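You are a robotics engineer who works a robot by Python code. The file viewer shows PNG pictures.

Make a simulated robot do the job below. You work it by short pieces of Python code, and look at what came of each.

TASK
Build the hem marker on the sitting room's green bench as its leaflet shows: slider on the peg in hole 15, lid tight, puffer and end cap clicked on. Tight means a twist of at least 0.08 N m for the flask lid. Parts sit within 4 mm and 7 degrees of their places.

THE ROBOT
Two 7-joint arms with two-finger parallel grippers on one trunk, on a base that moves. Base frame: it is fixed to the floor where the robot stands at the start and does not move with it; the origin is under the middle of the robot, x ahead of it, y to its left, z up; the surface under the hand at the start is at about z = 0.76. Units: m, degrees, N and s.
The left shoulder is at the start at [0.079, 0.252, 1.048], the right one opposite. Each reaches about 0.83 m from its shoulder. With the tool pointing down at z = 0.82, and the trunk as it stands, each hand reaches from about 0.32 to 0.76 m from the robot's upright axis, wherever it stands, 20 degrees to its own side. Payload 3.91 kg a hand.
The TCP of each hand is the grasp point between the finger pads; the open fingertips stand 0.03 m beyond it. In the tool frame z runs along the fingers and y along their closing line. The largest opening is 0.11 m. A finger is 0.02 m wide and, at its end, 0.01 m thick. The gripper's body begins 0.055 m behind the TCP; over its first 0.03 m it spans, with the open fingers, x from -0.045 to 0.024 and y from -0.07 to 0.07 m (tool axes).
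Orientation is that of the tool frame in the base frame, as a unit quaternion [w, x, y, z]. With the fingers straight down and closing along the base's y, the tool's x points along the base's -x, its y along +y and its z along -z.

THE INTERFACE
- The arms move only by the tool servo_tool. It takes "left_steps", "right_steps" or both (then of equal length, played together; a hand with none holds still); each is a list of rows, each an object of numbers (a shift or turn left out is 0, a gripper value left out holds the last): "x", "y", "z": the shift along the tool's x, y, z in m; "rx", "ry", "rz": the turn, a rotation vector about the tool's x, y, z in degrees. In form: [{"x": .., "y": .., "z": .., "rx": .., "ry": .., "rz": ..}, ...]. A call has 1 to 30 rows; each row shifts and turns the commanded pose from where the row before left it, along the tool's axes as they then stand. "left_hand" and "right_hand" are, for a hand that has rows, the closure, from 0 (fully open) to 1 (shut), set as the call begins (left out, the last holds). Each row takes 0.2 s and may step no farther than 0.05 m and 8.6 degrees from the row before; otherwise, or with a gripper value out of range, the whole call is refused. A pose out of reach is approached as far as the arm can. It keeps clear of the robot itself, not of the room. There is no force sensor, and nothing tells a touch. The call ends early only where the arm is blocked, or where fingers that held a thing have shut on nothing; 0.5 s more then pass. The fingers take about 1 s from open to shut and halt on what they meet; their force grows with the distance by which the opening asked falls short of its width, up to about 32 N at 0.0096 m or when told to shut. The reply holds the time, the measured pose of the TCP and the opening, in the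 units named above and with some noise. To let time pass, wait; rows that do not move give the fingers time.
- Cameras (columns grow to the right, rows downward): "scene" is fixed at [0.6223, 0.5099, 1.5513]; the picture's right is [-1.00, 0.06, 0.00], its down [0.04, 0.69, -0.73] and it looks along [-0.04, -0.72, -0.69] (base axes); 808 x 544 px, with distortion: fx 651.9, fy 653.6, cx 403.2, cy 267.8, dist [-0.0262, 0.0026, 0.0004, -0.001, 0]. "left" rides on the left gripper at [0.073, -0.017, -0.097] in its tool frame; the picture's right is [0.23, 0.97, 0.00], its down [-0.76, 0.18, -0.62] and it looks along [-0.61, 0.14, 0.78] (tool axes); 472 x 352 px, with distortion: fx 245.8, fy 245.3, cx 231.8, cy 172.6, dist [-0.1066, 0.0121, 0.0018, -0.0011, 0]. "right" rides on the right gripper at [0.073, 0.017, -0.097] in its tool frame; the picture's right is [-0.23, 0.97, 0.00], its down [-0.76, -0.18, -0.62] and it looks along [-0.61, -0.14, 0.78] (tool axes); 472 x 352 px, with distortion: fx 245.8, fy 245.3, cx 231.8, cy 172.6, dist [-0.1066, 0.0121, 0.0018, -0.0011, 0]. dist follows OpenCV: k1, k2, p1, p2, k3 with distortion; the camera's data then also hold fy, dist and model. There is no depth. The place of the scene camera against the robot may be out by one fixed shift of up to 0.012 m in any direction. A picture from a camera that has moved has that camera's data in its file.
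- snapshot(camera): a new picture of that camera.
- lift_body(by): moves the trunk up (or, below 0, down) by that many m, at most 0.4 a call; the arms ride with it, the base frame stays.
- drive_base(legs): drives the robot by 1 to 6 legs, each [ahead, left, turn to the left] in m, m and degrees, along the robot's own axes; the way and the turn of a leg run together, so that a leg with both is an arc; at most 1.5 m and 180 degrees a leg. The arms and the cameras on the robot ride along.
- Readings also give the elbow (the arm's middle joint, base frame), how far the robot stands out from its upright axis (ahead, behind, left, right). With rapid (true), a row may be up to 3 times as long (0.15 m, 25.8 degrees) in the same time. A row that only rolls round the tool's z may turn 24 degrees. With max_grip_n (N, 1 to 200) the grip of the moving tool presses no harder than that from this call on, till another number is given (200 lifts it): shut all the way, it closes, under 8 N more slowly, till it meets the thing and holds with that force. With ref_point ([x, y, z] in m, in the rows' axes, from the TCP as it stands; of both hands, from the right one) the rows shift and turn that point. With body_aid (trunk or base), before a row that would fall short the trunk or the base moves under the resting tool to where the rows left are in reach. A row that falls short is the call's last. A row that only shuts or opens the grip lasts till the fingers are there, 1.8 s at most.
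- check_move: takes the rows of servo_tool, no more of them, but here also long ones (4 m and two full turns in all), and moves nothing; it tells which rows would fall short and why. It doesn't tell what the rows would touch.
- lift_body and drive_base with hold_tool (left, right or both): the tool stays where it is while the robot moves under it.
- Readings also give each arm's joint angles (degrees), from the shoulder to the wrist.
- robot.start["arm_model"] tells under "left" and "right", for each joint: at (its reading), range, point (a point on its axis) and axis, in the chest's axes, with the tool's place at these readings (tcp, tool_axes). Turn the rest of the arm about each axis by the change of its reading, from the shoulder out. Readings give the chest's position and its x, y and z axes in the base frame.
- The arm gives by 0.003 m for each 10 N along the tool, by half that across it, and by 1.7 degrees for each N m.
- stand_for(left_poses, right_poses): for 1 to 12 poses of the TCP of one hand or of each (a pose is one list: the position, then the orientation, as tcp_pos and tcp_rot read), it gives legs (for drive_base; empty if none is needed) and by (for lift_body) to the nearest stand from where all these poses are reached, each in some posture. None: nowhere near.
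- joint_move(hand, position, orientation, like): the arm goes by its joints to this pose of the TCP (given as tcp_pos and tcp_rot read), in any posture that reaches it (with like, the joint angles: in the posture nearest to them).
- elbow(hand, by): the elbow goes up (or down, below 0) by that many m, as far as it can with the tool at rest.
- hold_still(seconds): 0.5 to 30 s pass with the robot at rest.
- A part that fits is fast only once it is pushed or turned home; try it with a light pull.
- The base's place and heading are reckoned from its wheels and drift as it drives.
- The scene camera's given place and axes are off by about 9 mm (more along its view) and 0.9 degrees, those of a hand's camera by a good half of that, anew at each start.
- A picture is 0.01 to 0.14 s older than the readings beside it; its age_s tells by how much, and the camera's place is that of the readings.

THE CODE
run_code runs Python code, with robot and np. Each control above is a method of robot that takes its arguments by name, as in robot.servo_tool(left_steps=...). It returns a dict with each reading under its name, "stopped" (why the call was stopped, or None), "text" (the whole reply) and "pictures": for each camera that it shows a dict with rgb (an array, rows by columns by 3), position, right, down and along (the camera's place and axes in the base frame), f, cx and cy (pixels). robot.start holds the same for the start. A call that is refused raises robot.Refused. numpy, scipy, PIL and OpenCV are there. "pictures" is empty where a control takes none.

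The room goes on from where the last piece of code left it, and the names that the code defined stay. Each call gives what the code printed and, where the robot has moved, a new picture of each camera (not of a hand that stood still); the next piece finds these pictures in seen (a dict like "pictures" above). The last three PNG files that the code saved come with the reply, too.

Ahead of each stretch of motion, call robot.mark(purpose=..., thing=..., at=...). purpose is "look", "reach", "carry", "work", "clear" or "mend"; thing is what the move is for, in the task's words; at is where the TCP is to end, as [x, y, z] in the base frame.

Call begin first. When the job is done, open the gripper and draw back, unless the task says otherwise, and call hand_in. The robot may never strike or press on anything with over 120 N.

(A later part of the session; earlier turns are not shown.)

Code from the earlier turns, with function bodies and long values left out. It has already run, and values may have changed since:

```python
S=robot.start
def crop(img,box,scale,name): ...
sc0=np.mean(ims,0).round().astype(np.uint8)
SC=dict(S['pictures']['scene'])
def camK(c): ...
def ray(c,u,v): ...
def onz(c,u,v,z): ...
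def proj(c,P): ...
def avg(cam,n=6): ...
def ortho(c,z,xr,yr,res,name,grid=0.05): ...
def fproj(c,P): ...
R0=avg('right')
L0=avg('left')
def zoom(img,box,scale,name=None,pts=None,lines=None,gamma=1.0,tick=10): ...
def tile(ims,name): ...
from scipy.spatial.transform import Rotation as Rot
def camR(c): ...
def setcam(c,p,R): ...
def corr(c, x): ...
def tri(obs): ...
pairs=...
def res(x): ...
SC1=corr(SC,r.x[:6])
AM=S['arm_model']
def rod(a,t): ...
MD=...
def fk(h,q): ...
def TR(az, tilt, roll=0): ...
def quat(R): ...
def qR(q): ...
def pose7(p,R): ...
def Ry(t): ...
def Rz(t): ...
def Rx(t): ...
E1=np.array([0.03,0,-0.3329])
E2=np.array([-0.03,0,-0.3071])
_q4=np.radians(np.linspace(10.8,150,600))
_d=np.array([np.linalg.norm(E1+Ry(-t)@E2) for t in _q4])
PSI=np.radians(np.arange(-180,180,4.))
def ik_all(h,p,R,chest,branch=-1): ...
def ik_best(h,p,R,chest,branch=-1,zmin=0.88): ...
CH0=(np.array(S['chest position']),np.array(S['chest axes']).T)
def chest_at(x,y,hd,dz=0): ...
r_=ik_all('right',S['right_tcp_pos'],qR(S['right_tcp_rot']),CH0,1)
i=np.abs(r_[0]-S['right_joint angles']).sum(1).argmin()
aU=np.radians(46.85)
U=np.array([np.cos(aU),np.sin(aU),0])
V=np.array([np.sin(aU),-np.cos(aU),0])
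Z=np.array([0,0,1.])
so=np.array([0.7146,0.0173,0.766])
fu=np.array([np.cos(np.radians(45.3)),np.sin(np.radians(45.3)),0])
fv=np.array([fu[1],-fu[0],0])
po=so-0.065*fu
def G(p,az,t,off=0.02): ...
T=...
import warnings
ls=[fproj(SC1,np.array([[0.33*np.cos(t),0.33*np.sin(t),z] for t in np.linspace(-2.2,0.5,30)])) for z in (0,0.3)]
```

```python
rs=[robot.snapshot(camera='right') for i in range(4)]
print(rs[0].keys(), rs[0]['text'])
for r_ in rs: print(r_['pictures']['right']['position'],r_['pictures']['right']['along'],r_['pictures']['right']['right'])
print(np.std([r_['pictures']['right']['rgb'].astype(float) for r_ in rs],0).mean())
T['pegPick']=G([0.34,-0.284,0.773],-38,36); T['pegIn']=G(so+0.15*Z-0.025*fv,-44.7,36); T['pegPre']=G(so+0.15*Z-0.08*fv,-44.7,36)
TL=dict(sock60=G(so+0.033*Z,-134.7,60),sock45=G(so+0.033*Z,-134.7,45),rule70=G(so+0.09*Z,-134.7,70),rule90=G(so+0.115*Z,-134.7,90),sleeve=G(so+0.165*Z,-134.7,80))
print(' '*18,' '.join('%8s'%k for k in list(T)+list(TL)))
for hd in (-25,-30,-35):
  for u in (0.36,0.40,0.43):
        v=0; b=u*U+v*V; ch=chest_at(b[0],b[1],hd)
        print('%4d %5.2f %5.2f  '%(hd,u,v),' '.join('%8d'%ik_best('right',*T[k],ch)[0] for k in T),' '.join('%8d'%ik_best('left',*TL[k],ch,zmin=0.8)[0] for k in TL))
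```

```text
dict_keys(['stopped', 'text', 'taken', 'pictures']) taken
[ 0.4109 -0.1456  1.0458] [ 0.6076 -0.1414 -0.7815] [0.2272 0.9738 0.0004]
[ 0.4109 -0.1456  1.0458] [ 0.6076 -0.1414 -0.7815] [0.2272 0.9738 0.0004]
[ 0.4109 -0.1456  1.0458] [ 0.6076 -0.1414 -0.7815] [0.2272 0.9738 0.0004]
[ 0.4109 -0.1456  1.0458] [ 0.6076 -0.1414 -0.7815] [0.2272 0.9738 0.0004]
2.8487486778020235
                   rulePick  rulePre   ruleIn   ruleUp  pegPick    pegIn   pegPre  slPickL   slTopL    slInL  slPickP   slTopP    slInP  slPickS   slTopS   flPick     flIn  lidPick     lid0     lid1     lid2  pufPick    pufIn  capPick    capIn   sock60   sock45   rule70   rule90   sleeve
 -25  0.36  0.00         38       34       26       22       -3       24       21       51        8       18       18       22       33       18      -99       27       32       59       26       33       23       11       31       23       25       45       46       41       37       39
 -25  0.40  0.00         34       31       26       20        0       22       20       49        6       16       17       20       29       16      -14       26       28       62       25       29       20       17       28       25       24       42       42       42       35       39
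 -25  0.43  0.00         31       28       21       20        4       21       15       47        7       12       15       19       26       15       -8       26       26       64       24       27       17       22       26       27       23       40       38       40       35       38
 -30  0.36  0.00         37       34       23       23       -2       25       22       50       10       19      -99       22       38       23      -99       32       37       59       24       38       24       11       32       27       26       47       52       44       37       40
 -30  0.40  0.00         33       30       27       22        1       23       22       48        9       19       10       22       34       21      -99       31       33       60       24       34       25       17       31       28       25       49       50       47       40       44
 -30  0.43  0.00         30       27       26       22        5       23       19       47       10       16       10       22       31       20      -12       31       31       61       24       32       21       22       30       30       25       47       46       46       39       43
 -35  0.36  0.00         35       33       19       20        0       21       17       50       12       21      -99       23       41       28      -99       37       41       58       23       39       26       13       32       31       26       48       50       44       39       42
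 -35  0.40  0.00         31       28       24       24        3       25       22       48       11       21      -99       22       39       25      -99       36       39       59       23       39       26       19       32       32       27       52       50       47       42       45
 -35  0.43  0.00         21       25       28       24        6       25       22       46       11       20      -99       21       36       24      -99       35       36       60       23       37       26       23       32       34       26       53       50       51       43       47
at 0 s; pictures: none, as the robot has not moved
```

```python
b=0.42*U
for dz in (0,0.05,0.1):
  for t in (25,30,36,45):
    print(dz,t,ik_best('right',*G([0.34,-0.284,0.773],-38,t),chest_at(b[0],b[1],-29,dz)))
ch=chest_at(b[0],b[1],-29)
for k in T: print(k,*[np.round(v,2) if v is not None else None for v in ik_best('right',*T[k],ch)])
```

```text
0 25 (np.float64(7.129285010515281), array([ 157.7222,   10.7926,  128.7406,  136.8707,  -60.628 ,  -54.0974, -146.2986]), array([ 0.4338, -0.1606,  1.2156]))
0 30 (np.float64(5.490482869621854), array([ 155.2378,   12.1525,  128.2603,  138.5095,  -55.8051,  -61.8272, -151.2612]), array([ 0.4345, -0.1699,  1.2025]))
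0 36 (np.float64(4.055479684171777), array([ 151.5684,   14.0211,  128.2147,  139.9445,  -51.1726,  -71.7135, -155.7091]), array([ 0.4352, -0.1822,  1.1827]))
0 45 (np.float64(3.0886124040253713), array([ 144.8461,   17.0092,  129.461 ,  140.9114,  -45.4394,  -87.048 , -160.0472]), array([ 0.435 , -0.2004,  1.1455]))
0.05 25 (np.float64(10.807035201063975), array([ 148.0534,   13.7276,  134.3838,  133.193 ,  -52.1845,  -57.6626, -150.3769]), array([ 0.4454, -0.1837,  1.213 ]))
0.05 30 (np.float64(9.524316915713229), array([ 145.3641,   14.9281,  134.4181,  134.4757,  -48.0004,  -65.5306, -154.2447]), array([ 0.4449, -0.191 ,  1.1981]))
0.05 36 (np.float64(8.568244166698422), array([ 141.536 ,   16.4607,  134.9611,  135.4318,  -43.826 ,  -75.2736, -157.5931]), array([ 0.4439, -0.1998,  1.1767]))
0.05 45 (np.float64(8.386226186956694), array([ 134.8228,   18.6746,  136.8694,  135.6138,  -38.328 ,  -89.8506, -160.5886]), array([ 0.441 , -0.2111,  1.1391]))
0.1 25 (np.float64(15.915217372710394), array([-45.4375,  69.6947,  42.5669, 128.0848,  42.4777, -45.564 ,  46.3091]), array([ 0.0001, -0.1877,  1.1068]))
0.1 30 (np.float64(14.965901169512863), array([-47.817 ,  68.2366,  41.8425, 129.0341,  33.4587, -40.5421,  52.0638]), array([-0.0072, -0.1806,  1.109 ]))
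0.1 36 (np.float64(14.444415044694676), array([-49.6531,  66.844 ,  39.7404, 129.5556,  19.994 , -35.2632,  61.5869]), array([-0.014 , -0.1734,  1.1105]))
0.1 45 (np.float64(14.951118800477605), array([-50.3908,  65.5464,  34.4803, 129.0489,  -6.2912, -30.3704,  82.0874]), array([-0.0204, -0.1658,  1.1092]))
rulePick 31.44 [106.36  56.12 -80.66  42.93 132.56 -82.45  83.51] [ 0.28 -0.28  0.99]
rulePre 29.23 [118.39  59.54 -87.39  48.4  134.23 -85.77  90.48] [ 0.27 -0.28  1.03]
ruleIn 26.86 [ 142.33    8.78 -116.59  117.14   58.83  -86.75  129.04] [ 0.5  -0.13  1.14]
ruleUp 21.77 [ 145.1    13.25 -105.56  117.61   64.99  -93.23  120.28] [ 0.48 -0.14  1.16]
pegPick 4.06 [ 151.57   14.02  128.21  139.94  -51.17  -71.71 -155.71] [ 0.44 -0.18  1.18]
pegIn 23.63 [ 146.37   13.51 -104.74  117.38   74.29  -88.9   119.51] [ 0.48 -0.14  1.17]
pegPre 20.53 [ 147.18    9.37 -102.    123.47   77.41  -92.91  128.74] [ 0.49 -0.12  1.18]
slPickL 48.56 [ 99.11  59.47 -72.    80.49 115.38 -66.44 -67.82] [ 0.26 -0.28  0.98]
slTopL 8.8 [ 159.17   20.21  -87.34  113.72   73.8  -106.2   101.88] [ 0.42 -0.15  1.24]
slInL 17.44 [ 152.47   13.39 -114.12  126.56   59.41  -93.66  129.84] [ 0.47 -0.14  1.2 ]
slPickP 12.06 [ 121.06   23.23 -107.38   32.35  113.03 -102.34 -159.94] [ 0.46 -0.2   1.03]
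slTopP 22.13 [147.49  36.   -74.39  92.6  117.47 -92.87  -7.99] [ 0.38 -0.23  1.17]
slInP 31.44 [137.67  44.89 -94.07 112.56 105.04 -67.01  -7.4 ] [ 0.35 -0.26  1.11]
slPickS 19.47 [ 131.34   59.26 -122.37  124.53   29.32  -65.9    99.22] [ 0.27 -0.28  1.06]
slTopS -14.89 [ 164.38  -29.35 -158.78   27.63  146.74 -129.89  126.53] [0.52 0.09 1.21]
flPick 30.19 [ 130.87   64.34 -110.43  113.81  100.74  -48.64  -26.09] [ 0.24 -0.29  1.06]
flIn 31.11 [138.13  47.32 -90.77 112.89 107.9  -65.8   -8.91] [ 0.33 -0.26  1.11]
lidPick 62.86 [107.07  70.26 -83.52  74.73  75.52 -52.14  23.23] [ 0.21 -0.28  1.01]
lid0 24.55 [ 142.69   31.28 -100.11   84.11  136.52  -90.45  -86.69] [ 0.41 -0.22  1.14]
lid1 31.91 [135.27  46.86 -84.63 112.09 107.09 -70.17  -7.56] [ 0.34 -0.26  1.1 ]
lid2 22.07 [147.33  33.67 -94.39 121.93  81.91 -86.62  89.58] [ 0.39 -0.22  1.17]
pufPick 21.01 [-40.62  53.08  70.39 122.99  84.8  -60.57 -12.95] [-0.05 -0.12  0.99]
pufIn 30.71 [137.79  42.82 -72.88 113.29  98.56 -82.8   25.47] [ 0.36 -0.25  1.12]
capPick 29.29 [ 121.79   85.05 -105.94  114.71   64.34  -42.85   31.59] [ 0.12 -0.27  1.04]
capIn 25.65 [144.35  29.09 -69.36 102.2   93.77 -87.85  38.87] [ 0.41 -0.21  1.17]
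at 0 s; pictures: none, as the robot has not moved
```

```python
LOG=[]; ST=dict(S)
def upd(r,show=True):
    ST.update({k:v for k,v in r.items() if k!='pictures'})
    if show:
        if r.get('stopped'): print('STOPPED',r['stopped'])
        print(r['text'] if show=='all' else {k:r[k] for k in r if k.endswith(('tcp_pos','grip_width','joint angles')) or k=='time'})
    return r
def log(name,cams=('scene','right'),n=6):
    e=dict(name=name,st=dict(ST)); 
    for c in cams: e[c]=avg(c,n)
    LOG.append(e); LG[name]=e; return e
LG={}
LG['start']=dict(name='start',st={k:v for k,v in S.items() if k!='pictures'},scene=dict(SC),right=R0,left=L0)
D=0.43*U; th=np.radians(-29)
al=Rz(-th/2)@D/np.sinc(th/2/np.pi); print(al)
robot.mark(purpose='reach',thing='hem marker parts on the green bench',at=list(map(float,D+Rz(th)@np.array(S['right_tcp_pos']))))
r=upd(robot.drive_base(legs=[[float(al[0]),float(al[1]),-29]]),'all')
e=log('stand',('scene','right','left'))
```

```text
[0.2084 0.3814 0.    ]
time: 4.1
left_tcp_pos: [0.8074, 0.2741, 0.9486]
left_tcp_rot: [0.0, 0.247, 0.969, 0.0]
left_grip_width: 0.1101
left_joint angles: [110.4, 43.3, -57.7, 112.8, 90.3, -115.2, 67.0]
left_elbow: [0.8041, 0.5534, 1.0055]
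right_tcp_pos: [0.6358, -0.0655, 0.9502]
right_tcp_rot: [0.0, 0.247, 0.969, 0.0]
right_grip_width: 0.1099
right_joint angles: [112.6, 34.1, -60.3, 108.1, -91.3, 115.2, -108.6]
right_elbow: [0.4104, -0.23, 1.0076]
trunk travel left (down, up): [-0.31, 0.204]
robot x, y, heading: [0.2883, 0.3079, -28.8]
stands out: [0.531, 0.314, 0.538, 0.492]
chest position: [0.3427, 0.2795, 1.0591]
chest axes: [[0.7355, -0.4014, -0.5458], [0.4791, 0.8777, 0.0003], [0.479, -0.2617, 0.8379]]
at 4 s; pictures: scene, right, left
```

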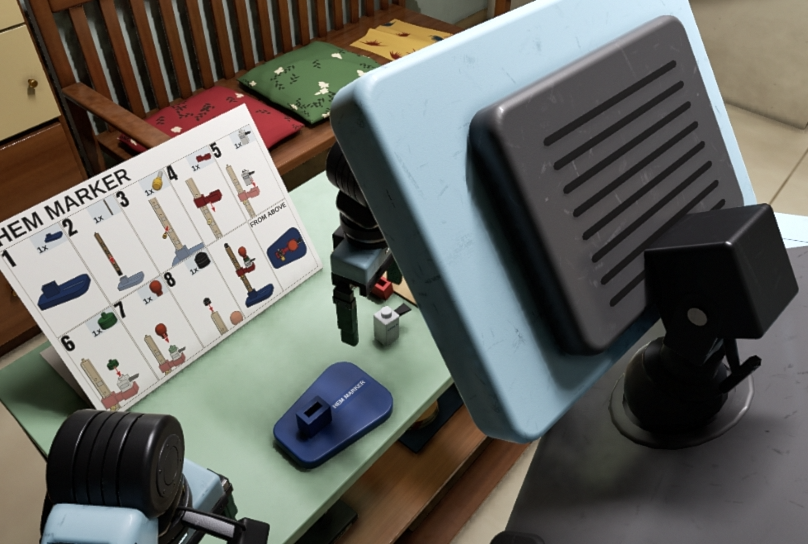

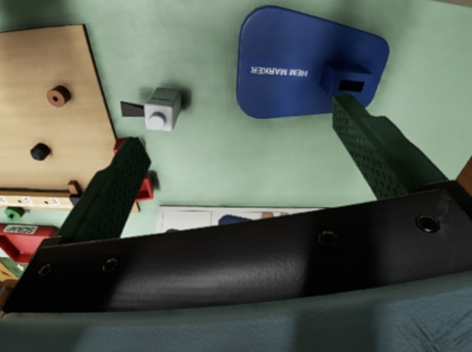

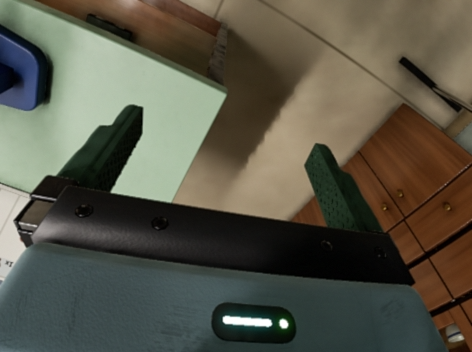

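```python
im=e['right']['rgb']
zoom(im,(0,10,200,240),6,'a.png',gamma=0.7)
zoom(im,(230,0,400,130),8,'b.png',gamma=0.45)
tile([zoom(im,(60,125,170,245),6,gamma=0.45),zoom(im,(320,80,450,210),6,gamma=0.45)],'c.png')
for n in ('start','stand'):
    c=LG[n]['right']; s=LG[n]['st']; R=qR(s['right_tcp_rot'])
    print(R.T@(c['position']-s['right_tcp_pos']),(R.T@camR(c)).T.ravel())
```

```text
[ 0.074   0.0168 -0.0959] [-0.2272  0.9739  0.     -0.7623 -0.1778 -0.6223 -0.606  -0.1414  0.7828]
[ 0.0742  0.0158 -0.0947] [-0.2266  0.974  -0.0004 -0.7607 -0.1773 -0.6244 -0.6083 -0.1412  0.7811]
at 4 s; pictures: a.png, b.png, c.png
```

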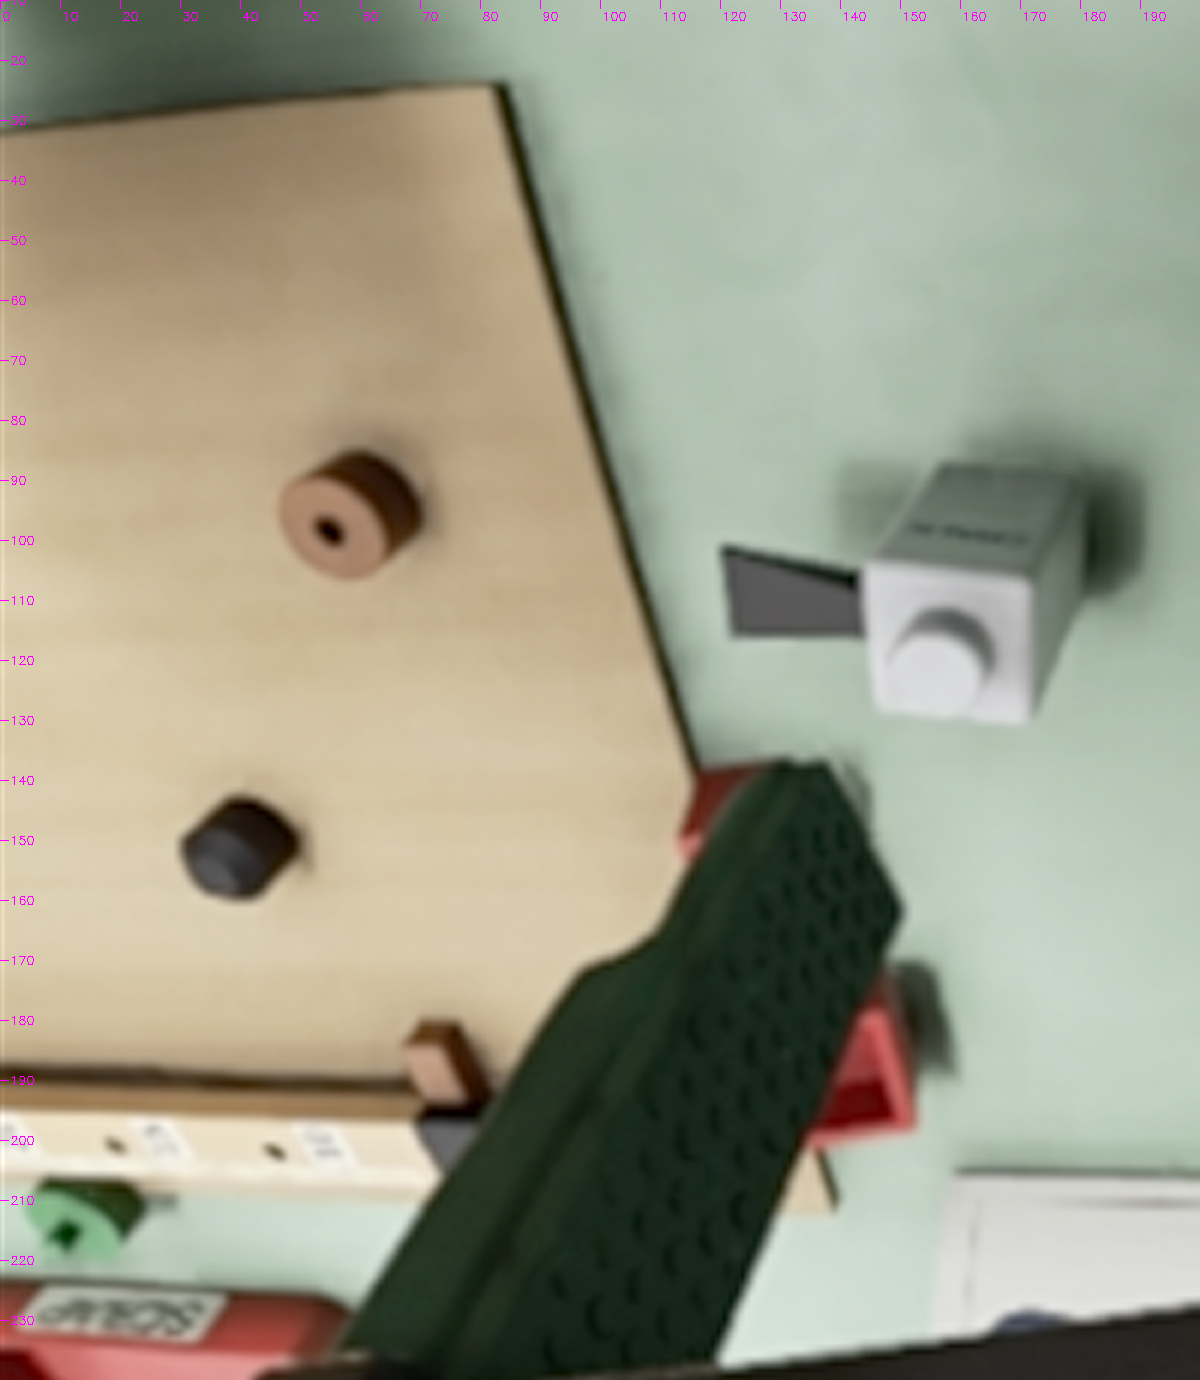

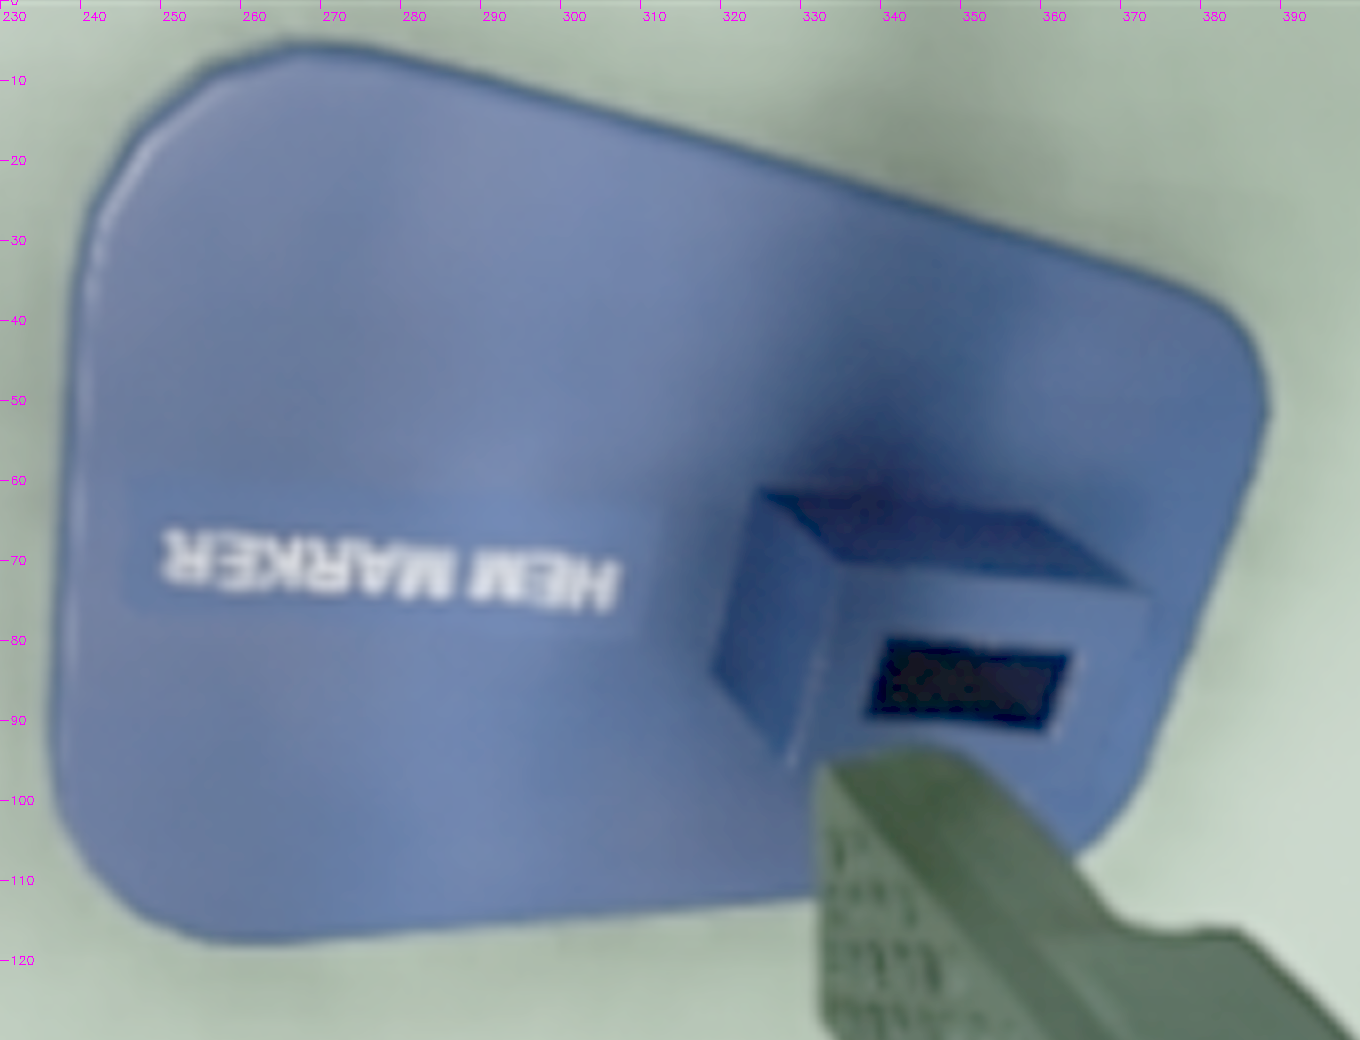

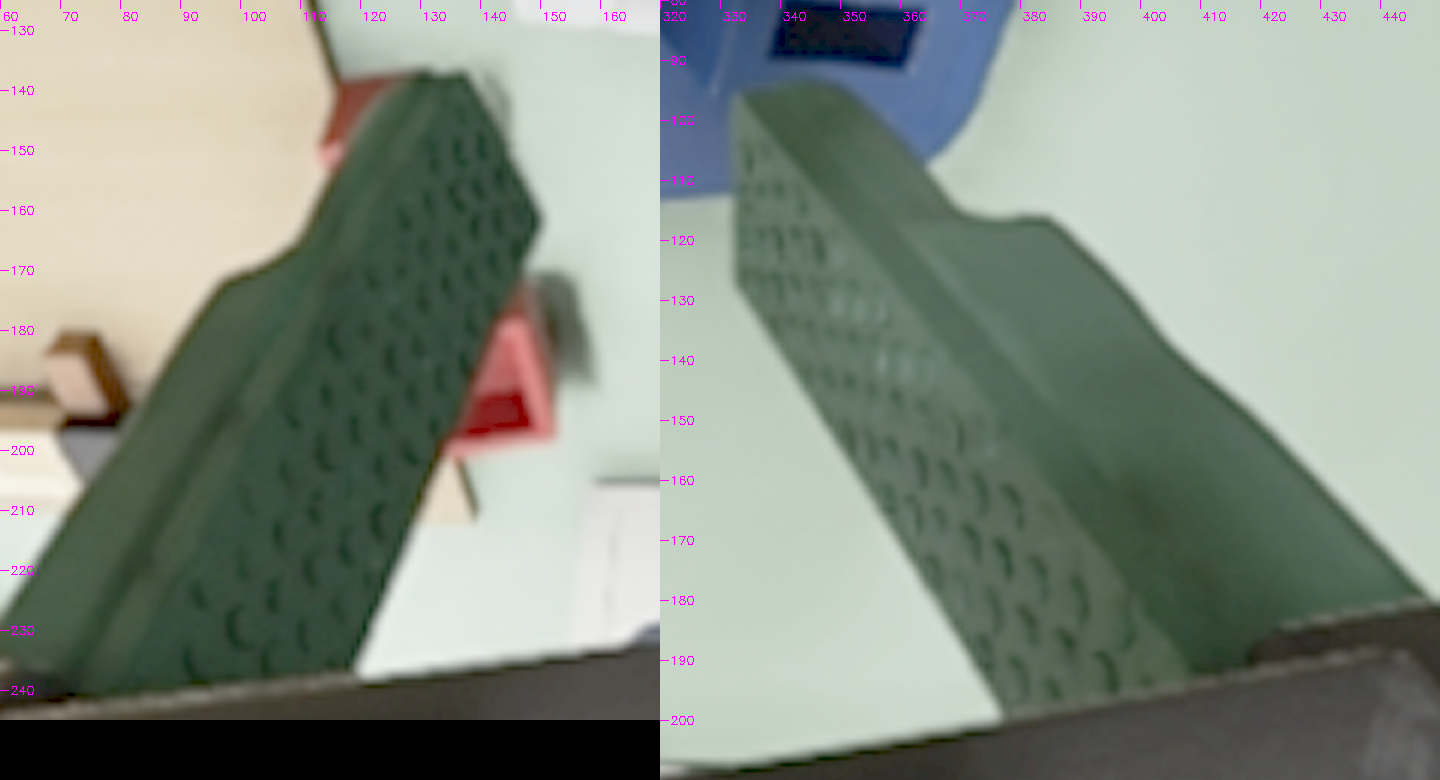

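```python
import time
from scipy.ndimage import map_coordinates
from scipy.sparse import lil_matrix
# nominal mounts
def mount(sg):
    a=np.arctan2(0.2272,0.9738)*sg; t=np.radians(38.57)
    al=np.array([-np.sin(t)*np.cos(a),-np.sin(t)*np.sin(a),np.cos(t)]); ri=np.array([-np.sin(a),np.cos(a),0])
    return np.array([0.0732,0.0171*sg,-0.0966]),np.stack([ri,np.cross(al,ri),al],1)
MNT=dict(right=mount(1),left=mount(-1))
def tool_of(c,h):
    R=camR(c)@MNT[h][1].T; return c['position']-R@MNT[h][0],R
for n in ('start','stand'):
    for h in ('left','right'):
        p,R=tool_of(LG[n][h],h); s=LG[n]['st']; print(n,h,p-s[h+'_tcp_pos'],np.degrees(Rot.from_matrix(R.T@qR(s[h+'_tcp_rot'])).as_rotvec()))
X={};MU={};SG={}
def par(n,x,sig,force=False):
    if n in X and not force: return
    X[n]=np.array(x,float); MU[n]=X[n].copy(); SG[n]=np.broadcast_to(np.array(sig,float),X[n].shape).copy()
def rv(v):
    t=np.sqrt(v@v); return np.eye(3) if t<1e-12 else rod(v,t)
par('scene',np.zeros(6),[.01]*3+[.012]*3); par('right',np.zeros(6),[.003]*3+[.006]*3); par('left',np.zeros(6),[.003]*3+[.006]*3)
par('drift',np.zeros(3),[.01,.01,.02])
_tc={}
def toolpose(v,h,X=X):
    if (v,h) not in _tc:
        _tc[v,h]=tool_of(LG[v][h],h); par('v_'+v+h,np.zeros(6),[.0003]*3+[.0012]*3)
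    p,R=_tc[v,h]; x=X['v_'+v+h]; p=p+x[:3]; R=rv(x[3:])@R
    if v=='start':
        d=X['drift']; Rd=Rz(d[2]); p=Rd@p+[d[0],d[1],0]; R=Rd@R
    return p,R
_SR=camR(SC)
def cam(v,h,X=X):
    x=X[h]
    if h=='scene': return setcam(LG[v][h],SC['position']+_SR@x[:3],_SR@rv(x[3:]))
    p,R=toolpose(v,h,X); mp,mR=MNT[h]
    return setcam(LG[v][h],p+R@(mp+mR@x[:3]),R@mR@rv(x[3:]))
def camdeps(v,h):
    if h=='scene': return ['scene']
    toolpose(v,h); return [h,'v_'+v+h]+(['drift'] if v=='start' else [])
OBS={}   # key -> (deps, fun)
def addpts(v,h,d,sig=0.4):
    for n,uv in d.items():
        PO.setdefault(n,{})[v,h]=np.array(uv,float)
        if 'p_'+n not in X:
            if len(PO[n])<2: continue
            par('p_'+n,tri([(cam(*k),w) for k,w in PO[n].items()])[0],1.0)
        for k,w in PO[n].items():
            if ('p',n)+k not in OBS or k==(v,h): OBS[('p',n)+k]=(camdeps(*k)+['p_'+n],lambda n=n,k=k,w=w:(fproj(cam(*k),X['p_'+n])[0]-w)/sig)
PO={}
def solve(free=None,iters=6,keys=None,verbose=True):
    ks=[k for k in (keys or OBS) if free is None or any(d in free for d in OBS[k][0])]
    fr=sorted({d for k in ks for d in OBS[k][0] if free is None or d in free})
    off={};n=0
    for f in fr: off[f]=n; n+=len(X[f])
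    for it in range(iters):
        H=np.zeros((n,n)); g=np.zeros(n)
        for f in fr:
            i=off[f]+np.arange(len(X[f])); H[i,i]+=1/SG[f]**2; g[i]+=(X[f]-MU[f])/SG[f]**2
        for k in ks:
            deps,fun=OBS[k][:2]; r=fun(); sc_=OBS[k][2] if len(OBS[k])>2 else 2.0
            if len(r)==0: continue
            w=1/(1+(r/sc_)**2); J=[];ix=[]
            for d in dict.fromkeys(deps):
                if d not in off: continue
                for j in range(len(X[d])):
                    X[d][j]+=1e-6; J.append((fun()-r)/1e-6); X[d][j]-=1e-6; ix.append(off[d]+j)
            J=np.array(J); H[np.ix_(ix,ix)]+=(J*w)@J.T; g[ix]+=(J*w)@r
        dx=-np.linalg.solve(H,g)
        for f in fr: X[f]+=dx[off[f]:off[f]+len(X[f])]
    sd=np.sqrt(np.diag(np.linalg.inv(H)))
    for f in fr: SD[f]=sd[off[f]:off[f]+len(X[f])]
    if verbose:
        for k in ks:
            r=OBS[k][1]()
            if k[0]=='p' and np.abs(r).max()>2.5: print('big',k,r)
SD={}
def show(*ns):
    for n in ns: print(n,np.round(X[n]*1000,1),'+-',np.round(SD.get(n,0*X[n])*1000,1))
addpts('start','scene',{n:v[0] for n,v in pairs.items()}); addpts('start','right',{n:v[1] for n,v in pairs.items()})
addpts('start','scene',dict(so1=(303.5,412.6),so2=(308.2,417),so3=(322,405.4),so4=(317.2,401.2),h25=(451,177.9),f3=(373.2,314.8),sbR=(331.3,420),sbL=(310,438),stR=(330,405.7),stL=(308,424.6),leafR=(323,269.5),r3=(389.7,229.8)))
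addpts('start','right',dict(f4=(254.8,180.2),leafR=(186.5,220.2)))
addpts('stand','right',dict(bNL=(82,24.5),ring=(54.8,98.3),cap=(35.9,155.3),h10=(45.9,201.9),h15=(19.3,200.9),f1=(143.3,103.4),f2=(171.8,105.8),f3=(171.5,130.6),f4=(145.7,128.6),neck=(156.2,122),n1=(120.2,101.2),n2=(122,116),p4=(152.7,197.8),bFL=(138,212),
 so3=(340.7,79.6),so2=(364.2,81.4),so1=(360.8,91.6),so4=(338,89.8),sbR=(324.8,60.8),sbL=(359,64.3),stR=(334.3,70.2),stL=(373.7,73.9),leafR=(159,205),r3=(69.5,196.8)))
par('tip',[0.01,0.03,0.0],[.001,.001,.0003])
def tipfun(v,h,uv,w):
    def f():
        p,R=toolpose(v,h); a,z,dy=X['tip']; y=w/2+dy
        return (fproj(cam(v,h),np.array([[a,-y,z],[-a,-y,z],[a,y,z],[-a,y,z]])@R.T+p)-uv).ravel()/0.6
    return f
OBS['p','tips','right']=(['right','tip'],tipfun('stand','right',np.array([(137.6,137),(150.8,161.8),(331.8,95),(332.3,127.2)]),0.11))
OBS['c','lvl']=(['p_bNL','p_bFL'],lambda:np.array([(X['p_bNL'][2]-X['p_bFL'][2])/0.0003]))
t0=time.time(); solve(iters=12); print(time.time()-t0)
show(*[k for k in X]); print(OBS['p','tips','right'][1]())
```

```text
start left [ 0.0005 -0.0003 -0.0002] [-0.019   0.0557  0.0525]
start right [-0.0009 -0.0003 -0.0008] [ 0.0167 -0.0837  0.0013]
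stand left [-0.0004  0.0008 -0.0002] [ 0.0545 -0.0636 -0.1046]
stand right [-0.0014 -0.0007 -0.0018] [0.0088 0.0737 0.0344]
big ('p', 'leafR', 'start', 'scene') [-0.6342 -3.5959]
0.8653409481048584
scene [  2.6   4.7   2.6  -5.5  -9.5 -17.2] +- [4.3 3.9 9.6 3.9 4.5 4. ]
right [-0.2  2.7  6.8 -7.1 -5.6  0.5] +- [0.7 0.8 1.1 3.3 4.3 2.8]
left [0. 0. 0. 0. 0. 0.] +- [0. 0. 0. 0. 0. 0.]
drift [-5.3 -8.  -2.2] +- [2.5 2.8 3.2]
v_startright [-0.  -0.  -0.1  0.4  0.2  0.1] +- [0.3 0.3 0.3 1.1 1.1 1.2]
p_bNL [ 498.4 -154.7  763.1] +- [1.4 2.  4.2]
p_bFL [ 708.7 -350.1  763.1] +- [2.3 4.7 4.2]
p_ring [ 519.4 -241.6  780. ] +- [1.3 3.2 4.1]
p_cap [ 535.4 -344.1  781.4] +- [1.4 4.6 4.2]
p_h10 [ 583.1 -424.1  784.3] +- [1.5 5.8 4.3]
p_h15 [ 549.2 -460.5  784.6] +- [1.7 6.4 4.4]
p_h20 [ 515.3 -497.   784.8] +- [2.  7.4 4.9]
p_f1 [ 596.  -154.2  807.3] +- [0.8 2.  3.6]
p_f2 [ 618.  -135.9  806. ] +- [0.9 1.8 3.6]
p_neck [ 616.6 -155.7  817.5] +- [0.9 2.  3.5]
p_n1 [ 577.3 -177.1  795.7] +- [0.9 2.3 3.8]
p_n2 [ 588.7 -190.9  795.8] +- [0.9 2.5 3.8]
p_s1 [ 619.4 -227.4  786.2] +- [1.2 3.  3.9]
p_s2 [ 606.6 -242.4  791.7] +- [1.2 3.2 3.9]
p_p1 [ 668.9 -261.7  777.7] +- [1.7 3.5 4.1]
p_p2 [ 645.  -289.1  787.6] +- [1.5 3.8 4. ]
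p_p3 [ 673.4 -313.4  789.1] +- [1.8 4.2 4. ]
p_p4 [ 697.  -285.6  780. ] +- [2.  3.8 4. ]
p_leafR [ 724.4 -315.2  755.9] +- [2.4 4.2 4.4]
v_standright [ 0.   0.   0.1 -0.6 -0.1 -0.3] +- [0.3 0.3 0.3 1.1 1.2 1.2]
p_f3 [ 636.2 -158.2  805.8] +- [1.2 2.6 4.3]
p_f4 [ 615.  -176.1  807.5] +- [1.  2.3 3.6]
p_so3 [704.8   7.5 811.8] +- [1.8 0.8 3.5]
p_so2 [721.8  24.9 811.2] +- [2.  1.  3.5]
p_so1 [728.8  17.7 811.5] +- [2.1 0.9 3.5]
p_so4 [711.8   0.6 812.1] +- [1.9 0.8 3.5]
p_sbR [694.5   8.2 777.1] +- [1.7 0.9 3.9]
p_sbL [721.7  35.3 776.8] +- [2.1 1.1 3.9]
p_stR [694.    7.2 809.8] +- [1.7 0.8 3.5]
p_stL [721.5  35.7 810.2] +- [2.  1.1 3.5]
p_r3 [ 605.8 -382.7  782.5] +- [1.5 8.9 7. ]
tip [ 9.6 29.5  0.2] +- [0.2 1.  0.3]
[-0.1677 -0.4455  0.6451  0.767   0.2242  0.4827 -0.7094 -0.6455]
at 4 s; pictures: none, as the robot has not moved
```

```python
from scipy.spatial.transform import Slerp
from scipy.interpolate import PchipInterpolator
for k in [k for k in OBS if k[1]=='leafR']: del OBS[k]
def cur(h):
    return tool_of(robot.snapshot(camera=h)['pictures'][h],h)
def chest(): return (np.array(ST['chest position']),np.array(ST['chest axes']).T)
CMD={}
def plan(start,wps,v=0.035,w=7.0,ease=True):
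    ps=np.array([start[0]]+[p for p,R in wps]); Rs=Rot.from_matrix([start[1]]+[R for p,R in wps])
    ang=np.degrees((Rs[:-1].inv()*Rs[1:]).magnitude()); d=np.linalg.norm(np.diff(ps,axis=0),axis=1)
    s=np.r_[0,np.cumsum(np.maximum(np.maximum(d/v,ang/w),1e-3))]
    P=PchipInterpolator(s,ps); Q=Slerp(s,Rs)
    n=max(1,int(np.ceil(s[-1])))
    while True:
        wt=np.ones(n+1 if ease and n>1 else n)
        if ease and n>1: wt[0]=wt[-1]=0.5
        t=np.minimum(np.cumsum(wt)/wt.sum()*s[-1],s[-1]); pp=P(t)
        if np.linalg.norm(np.diff(np.vstack([ps[:1],pp]),axis=0),axis=1).max()<0.049: break
        n+=1
    return list(zip(pp,Q(t).as_matrix()))
def torows(start,poses):
    p,R=start; rows=[]
    for p2,R2 in poses:
        d=R.T@(p2-p); r=np.degrees(Rot.from_matrix(R.T@R2).as_rotvec())
        rows.append(dict(zip(('x','y','z','rx','ry','rz'),map(float,np.r_[d,r])))); p,R=p2,R2
    return rows
def chk(h,wps,**k):
    st=cur(h); ps=plan(st,wps,**k); n=len(ps)
    if n>30: ps=[ps[i] for i in np.linspace(0,n-1,30).round().astype(int)]
    print(n,'rows:',robot.check_move(**{h+'_steps':torows(st,ps)})['text'])
def go(h,wps,opening=None,v=0.035,w=7.0,start=None,show=True,**kw):
    st=start or CMD.get(h) or cur(h); ps=plan(st,wps,v,w); rows=torows(st,ps)
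    nc=int(np.ceil(len(rows)/30))
    for part in np.array_split(np.arange(len(rows)),nc):
        a={h+'_steps':[rows[i] for i in part]}
        if opening is not None: a[h+'_hand']=float(np.clip(1-opening/0.11,0,1))
        r=robot.servo_tool(**a,**kw)
        if r['stopped']: break
    upd(r,show); CMD[h]=wps[-1] if not r['stopped'] else None
    p,R=cur(h)
    if r['stopped']: print(r['text'])
    print('  err mm',np.round((p-wps[-1][0])*1000,2),'deg',np.round(np.degrees(Rot.from_matrix(R@wps[-1][1].T).as_rotvec()),2))
    return r
def grip(h,opening,**kw):
    r=robot.servo_tool(**{h+'_steps':[dict(x=0.0)],h+'_hand':float(np.clip(1-opening/0.11,0,1))},**kw); return upd(r)
rd=X['p_h20']-X['p_h10']; rd[2]=0; rd/=np.linalg.norm(rd); azr=np.degrees(np.arctan2(rd[1],rd[0])); print(azr)
gp=X['p_h10']-0.008*rd-0.004*Z
pre=G(gp+0.075*Z+0.02*rd,azr,-45)
print(pre)
chk('right',[pre])
for p,R in plan(cur('right'),[pre])[::2]: print(p,p-0.19*R[:,2],p+R@MNT['right'][0],np.round(ik_best('right',p,R,chest(),1)[0]))
```

```text
-132.92059873753928
(array([ 0.5653, -0.4432,  0.8695]), array([[ 0.4815,  0.7323,  0.4815],
       [ 0.5178, -0.681 ,  0.5178],
       [ 0.7071,  0.    , -0.7071]]))
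17 rows: every row is in reach
[ 0.6323 -0.0779  0.9459] [ 0.6328 -0.0831  1.1359] [ 0.5792 -0.0277  1.0441] 26.0
[ 0.6236 -0.1251  0.9361] [ 0.6242 -0.1515  1.1242] [ 0.5831 -0.076   1.0406] 27.0
[ 0.615  -0.1722  0.9262] [ 0.611  -0.2191  1.1103] [ 0.5865 -0.1277  1.0366] 29.0
[ 0.6063 -0.2193  0.9163] [ 0.5936 -0.2846  1.0943] [ 0.5887 -0.1825  1.0317] 31.0
[ 0.5977 -0.2665  0.9065] [ 0.5724 -0.3471  1.0766] [ 0.589  -0.2399  1.0256] 31.0
[ 0.5891 -0.3136  0.8966] [ 0.5482 -0.4056  1.0577] [ 0.587  -0.2993  1.0181] 32.0
[ 0.5804 -0.3607  0.8867] [ 0.5219 -0.4595  1.0381] [ 0.5822 -0.36    1.0091] 31.0
[ 0.5718 -0.4079  0.8769] [ 0.4944 -0.5083  1.0184] [ 0.5744 -0.4212  0.9985] 28.0
[ 0.5653 -0.4432  0.8695] [ 0.4738 -0.5416  1.0038] [ 0.5666 -0.467   0.9895] 21.0
at 4 s; pictures: scene
```

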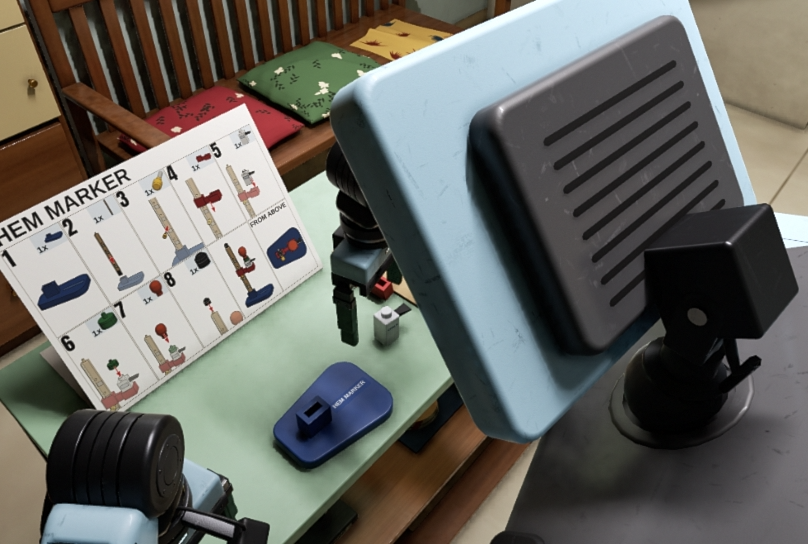

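```python
robot.mark(purpose='reach',thing='rule of the hem marker',at=list(map(float,G(gp,azr,-45)[0])))
mid=plan(cur('right'),[pre])[7]
go('right',[mid],opening=0.055); e=log('mid1',('right',))
go('right',[pre]); e=log('rulepre')
zoom(LG['mid1']['right']['rgb'],(0,0,472,260),3,'a.png',gamma=0.7,tick=20,pts=fproj(cam('mid1','right'),np.array([X[k] for k in X if k.startswith('p_')])) if camdeps('mid1','right') else None)
zoom(LG['rulepre']['right']['rgb'],(0,0,472,260),3,'b.png',gamma=0.7,tick=20,pts=fproj(cam('rulepre','right'),np.array([X[k] for k in X if k.startswith('p_')])) if camdeps('rulepre','right') else None)
```

```text
{'time': 6.3, 'left_tcp_pos': [0.8078, 0.2745, 0.9485], 'left_grip_width': 0.1101, 'left_joint angles': [110.5, 43.3, -57.7, 112.8, 90.4, -115.2, 67.0], 'right_tcp_pos': [0.6031, -0.2419, 0.9143], 'right_grip_width': 0.0549, 'right_joint angles': [110.3, 57.3, -64.2, 87.0, -75.0, 98.1, -101.4]}
  err mm [-0.73 -1.45  0.89] deg [-0.19 -0.03 -0.17]
{'time': 8.6, 'left_tcp_pos': [0.8078, 0.2745, 0.9485], 'left_grip_width': 0.1101, 'left_joint angles': [110.5, 43.3, -57.7, 112.8, 90.4, -115.2, 67.0], 'right_tcp_pos': [0.563, -0.4424, 0.8717], 'right_grip_width': 0.0549, 'right_joint angles': [110.3, 50.3, -60.1, 25.0, -67.0, 100.0, -98.6]}
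  err mm [-1.33  0.89  1.52] deg [ 0.34 -0.13 -0.17]
at 9 s; pictures: scene, right, a.png, b.png
```

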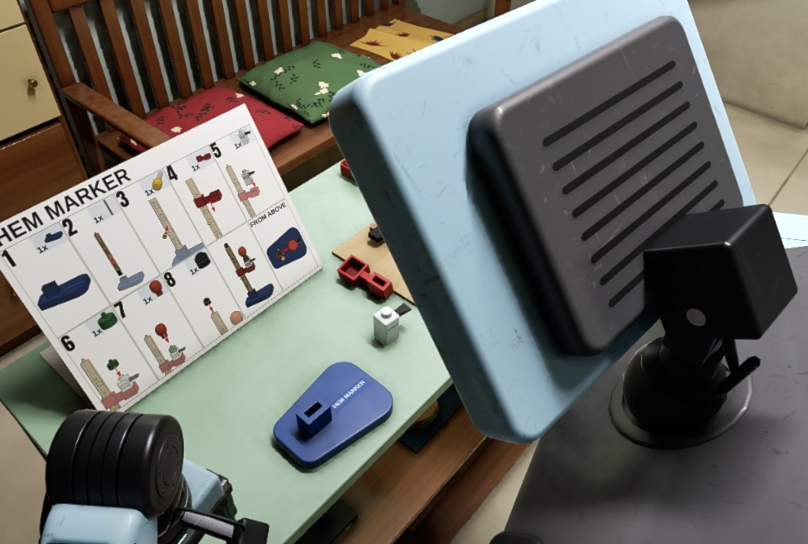

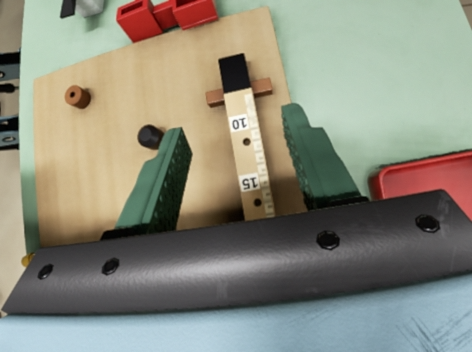

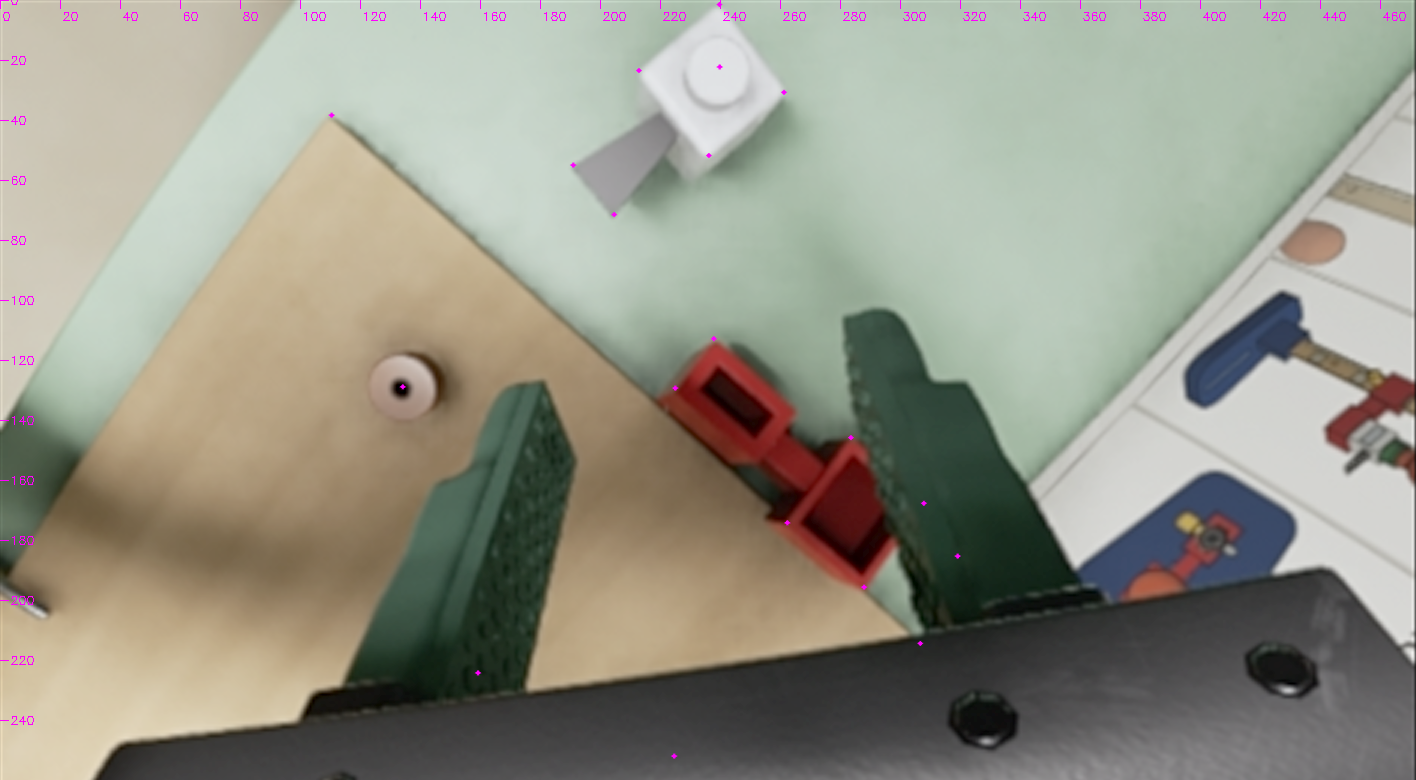

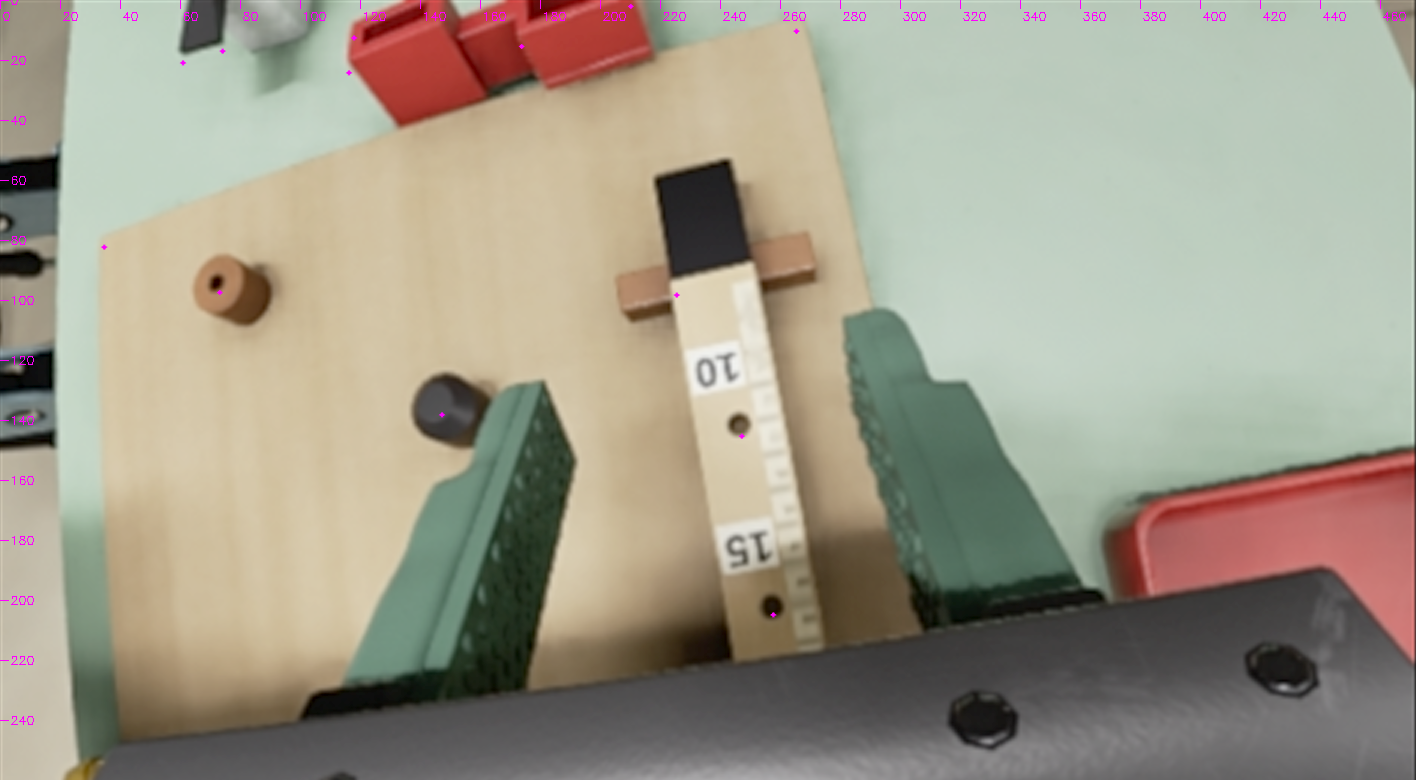

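```python
zoom(LG['mid1']['right']['rgb'],(100,0,310,210),6,'a.png',gamma=0.7)
zoom(LG['rulepre']['right']['rgb'],(20,0,290,220),5.5,'b.png',gamma=0.7)
zoom(LG['mid1']['right']['rgb'],(350,60,472,210),8,'c.png',gamma=0.9)
print(ST['text'])
for n in LG:
    for h in ('right',):
        p,R=tool_of(LG[n][h],h); s=LG[n]['st']; ch=(np.array(s['chest position']),np.array(s['chest axes']).T)
        pf,Rf,_,_=fk(h,np.radians(s[h+'_joint angles'])); pf=ch[1]@pf+ch[0]
        print(n,h,p-s[h+'_tcp_pos'],p-pf,s['chest position'],s['robot x, y, heading'])
```

```text
time: 8.6
left_tcp_pos: [0.8078, 0.2745, 0.9485]
left_tcp_rot: [0.0, 0.247, 0.969, 0.0]
left_grip_width: 0.1101
left_joint angles: [110.5, 43.3, -57.7, 112.8, 90.4, -115.2, 67.0]
left_elbow: [0.8041, 0.5534, 1.0055]
right_tcp_pos: [0.563, -0.4424, 0.8717]
right_tcp_rot: [-0.154, 0.847, 0.367, 0.353]
right_grip_width: 0.0549
right_joint angles: [110.3, 50.3, -60.1, 25.0, -67.0, 100.0, -98.6]
right_elbow: [0.3256, -0.2704, 1.0126]
right joints allow a turn about the tool's z of: [270.0, -70.0]
trunk travel left (down, up): [-0.31, 0.204]
robot x, y, heading: [0.2885, 0.308, -28.8]
stands out: [0.651, 0.314, 0.538, 0.72]
chest position: [0.343, 0.2798, 1.0589]
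chest axes: [[0.7354, -0.4015, -0.546], [0.4792, 0.8777, 0.0], [0.4792, -0.2616, 0.8378]]
start right [-0.0009 -0.0003 -0.0008] [ 0.0003  0.0003 -0.0004] [0.0618, -0.0001, 1.0586] [-0.0012, 0.0016, 0.0]
stand right [-0.0014 -0.0007 -0.0018] [-0.0007 -0.0005 -0.0017] [0.3427, 0.2795, 1.0591] [0.2883, 0.3079, -28.8]
mid1 right [-0.0018 -0.0025 -0.002 ] [-0.0013 -0.0011 -0.0019] [0.3431, 0.2798, 1.0589] [0.2885, 0.308, -28.8]
rulepre right [ 0.001   0.0001 -0.0007] [ 0.0004 -0.0001  0.0003] [0.343, 0.2798, 1.0589] [0.2885, 0.308, -28.8]
at 9 s; pictures: a.png, b.png, c.png
```

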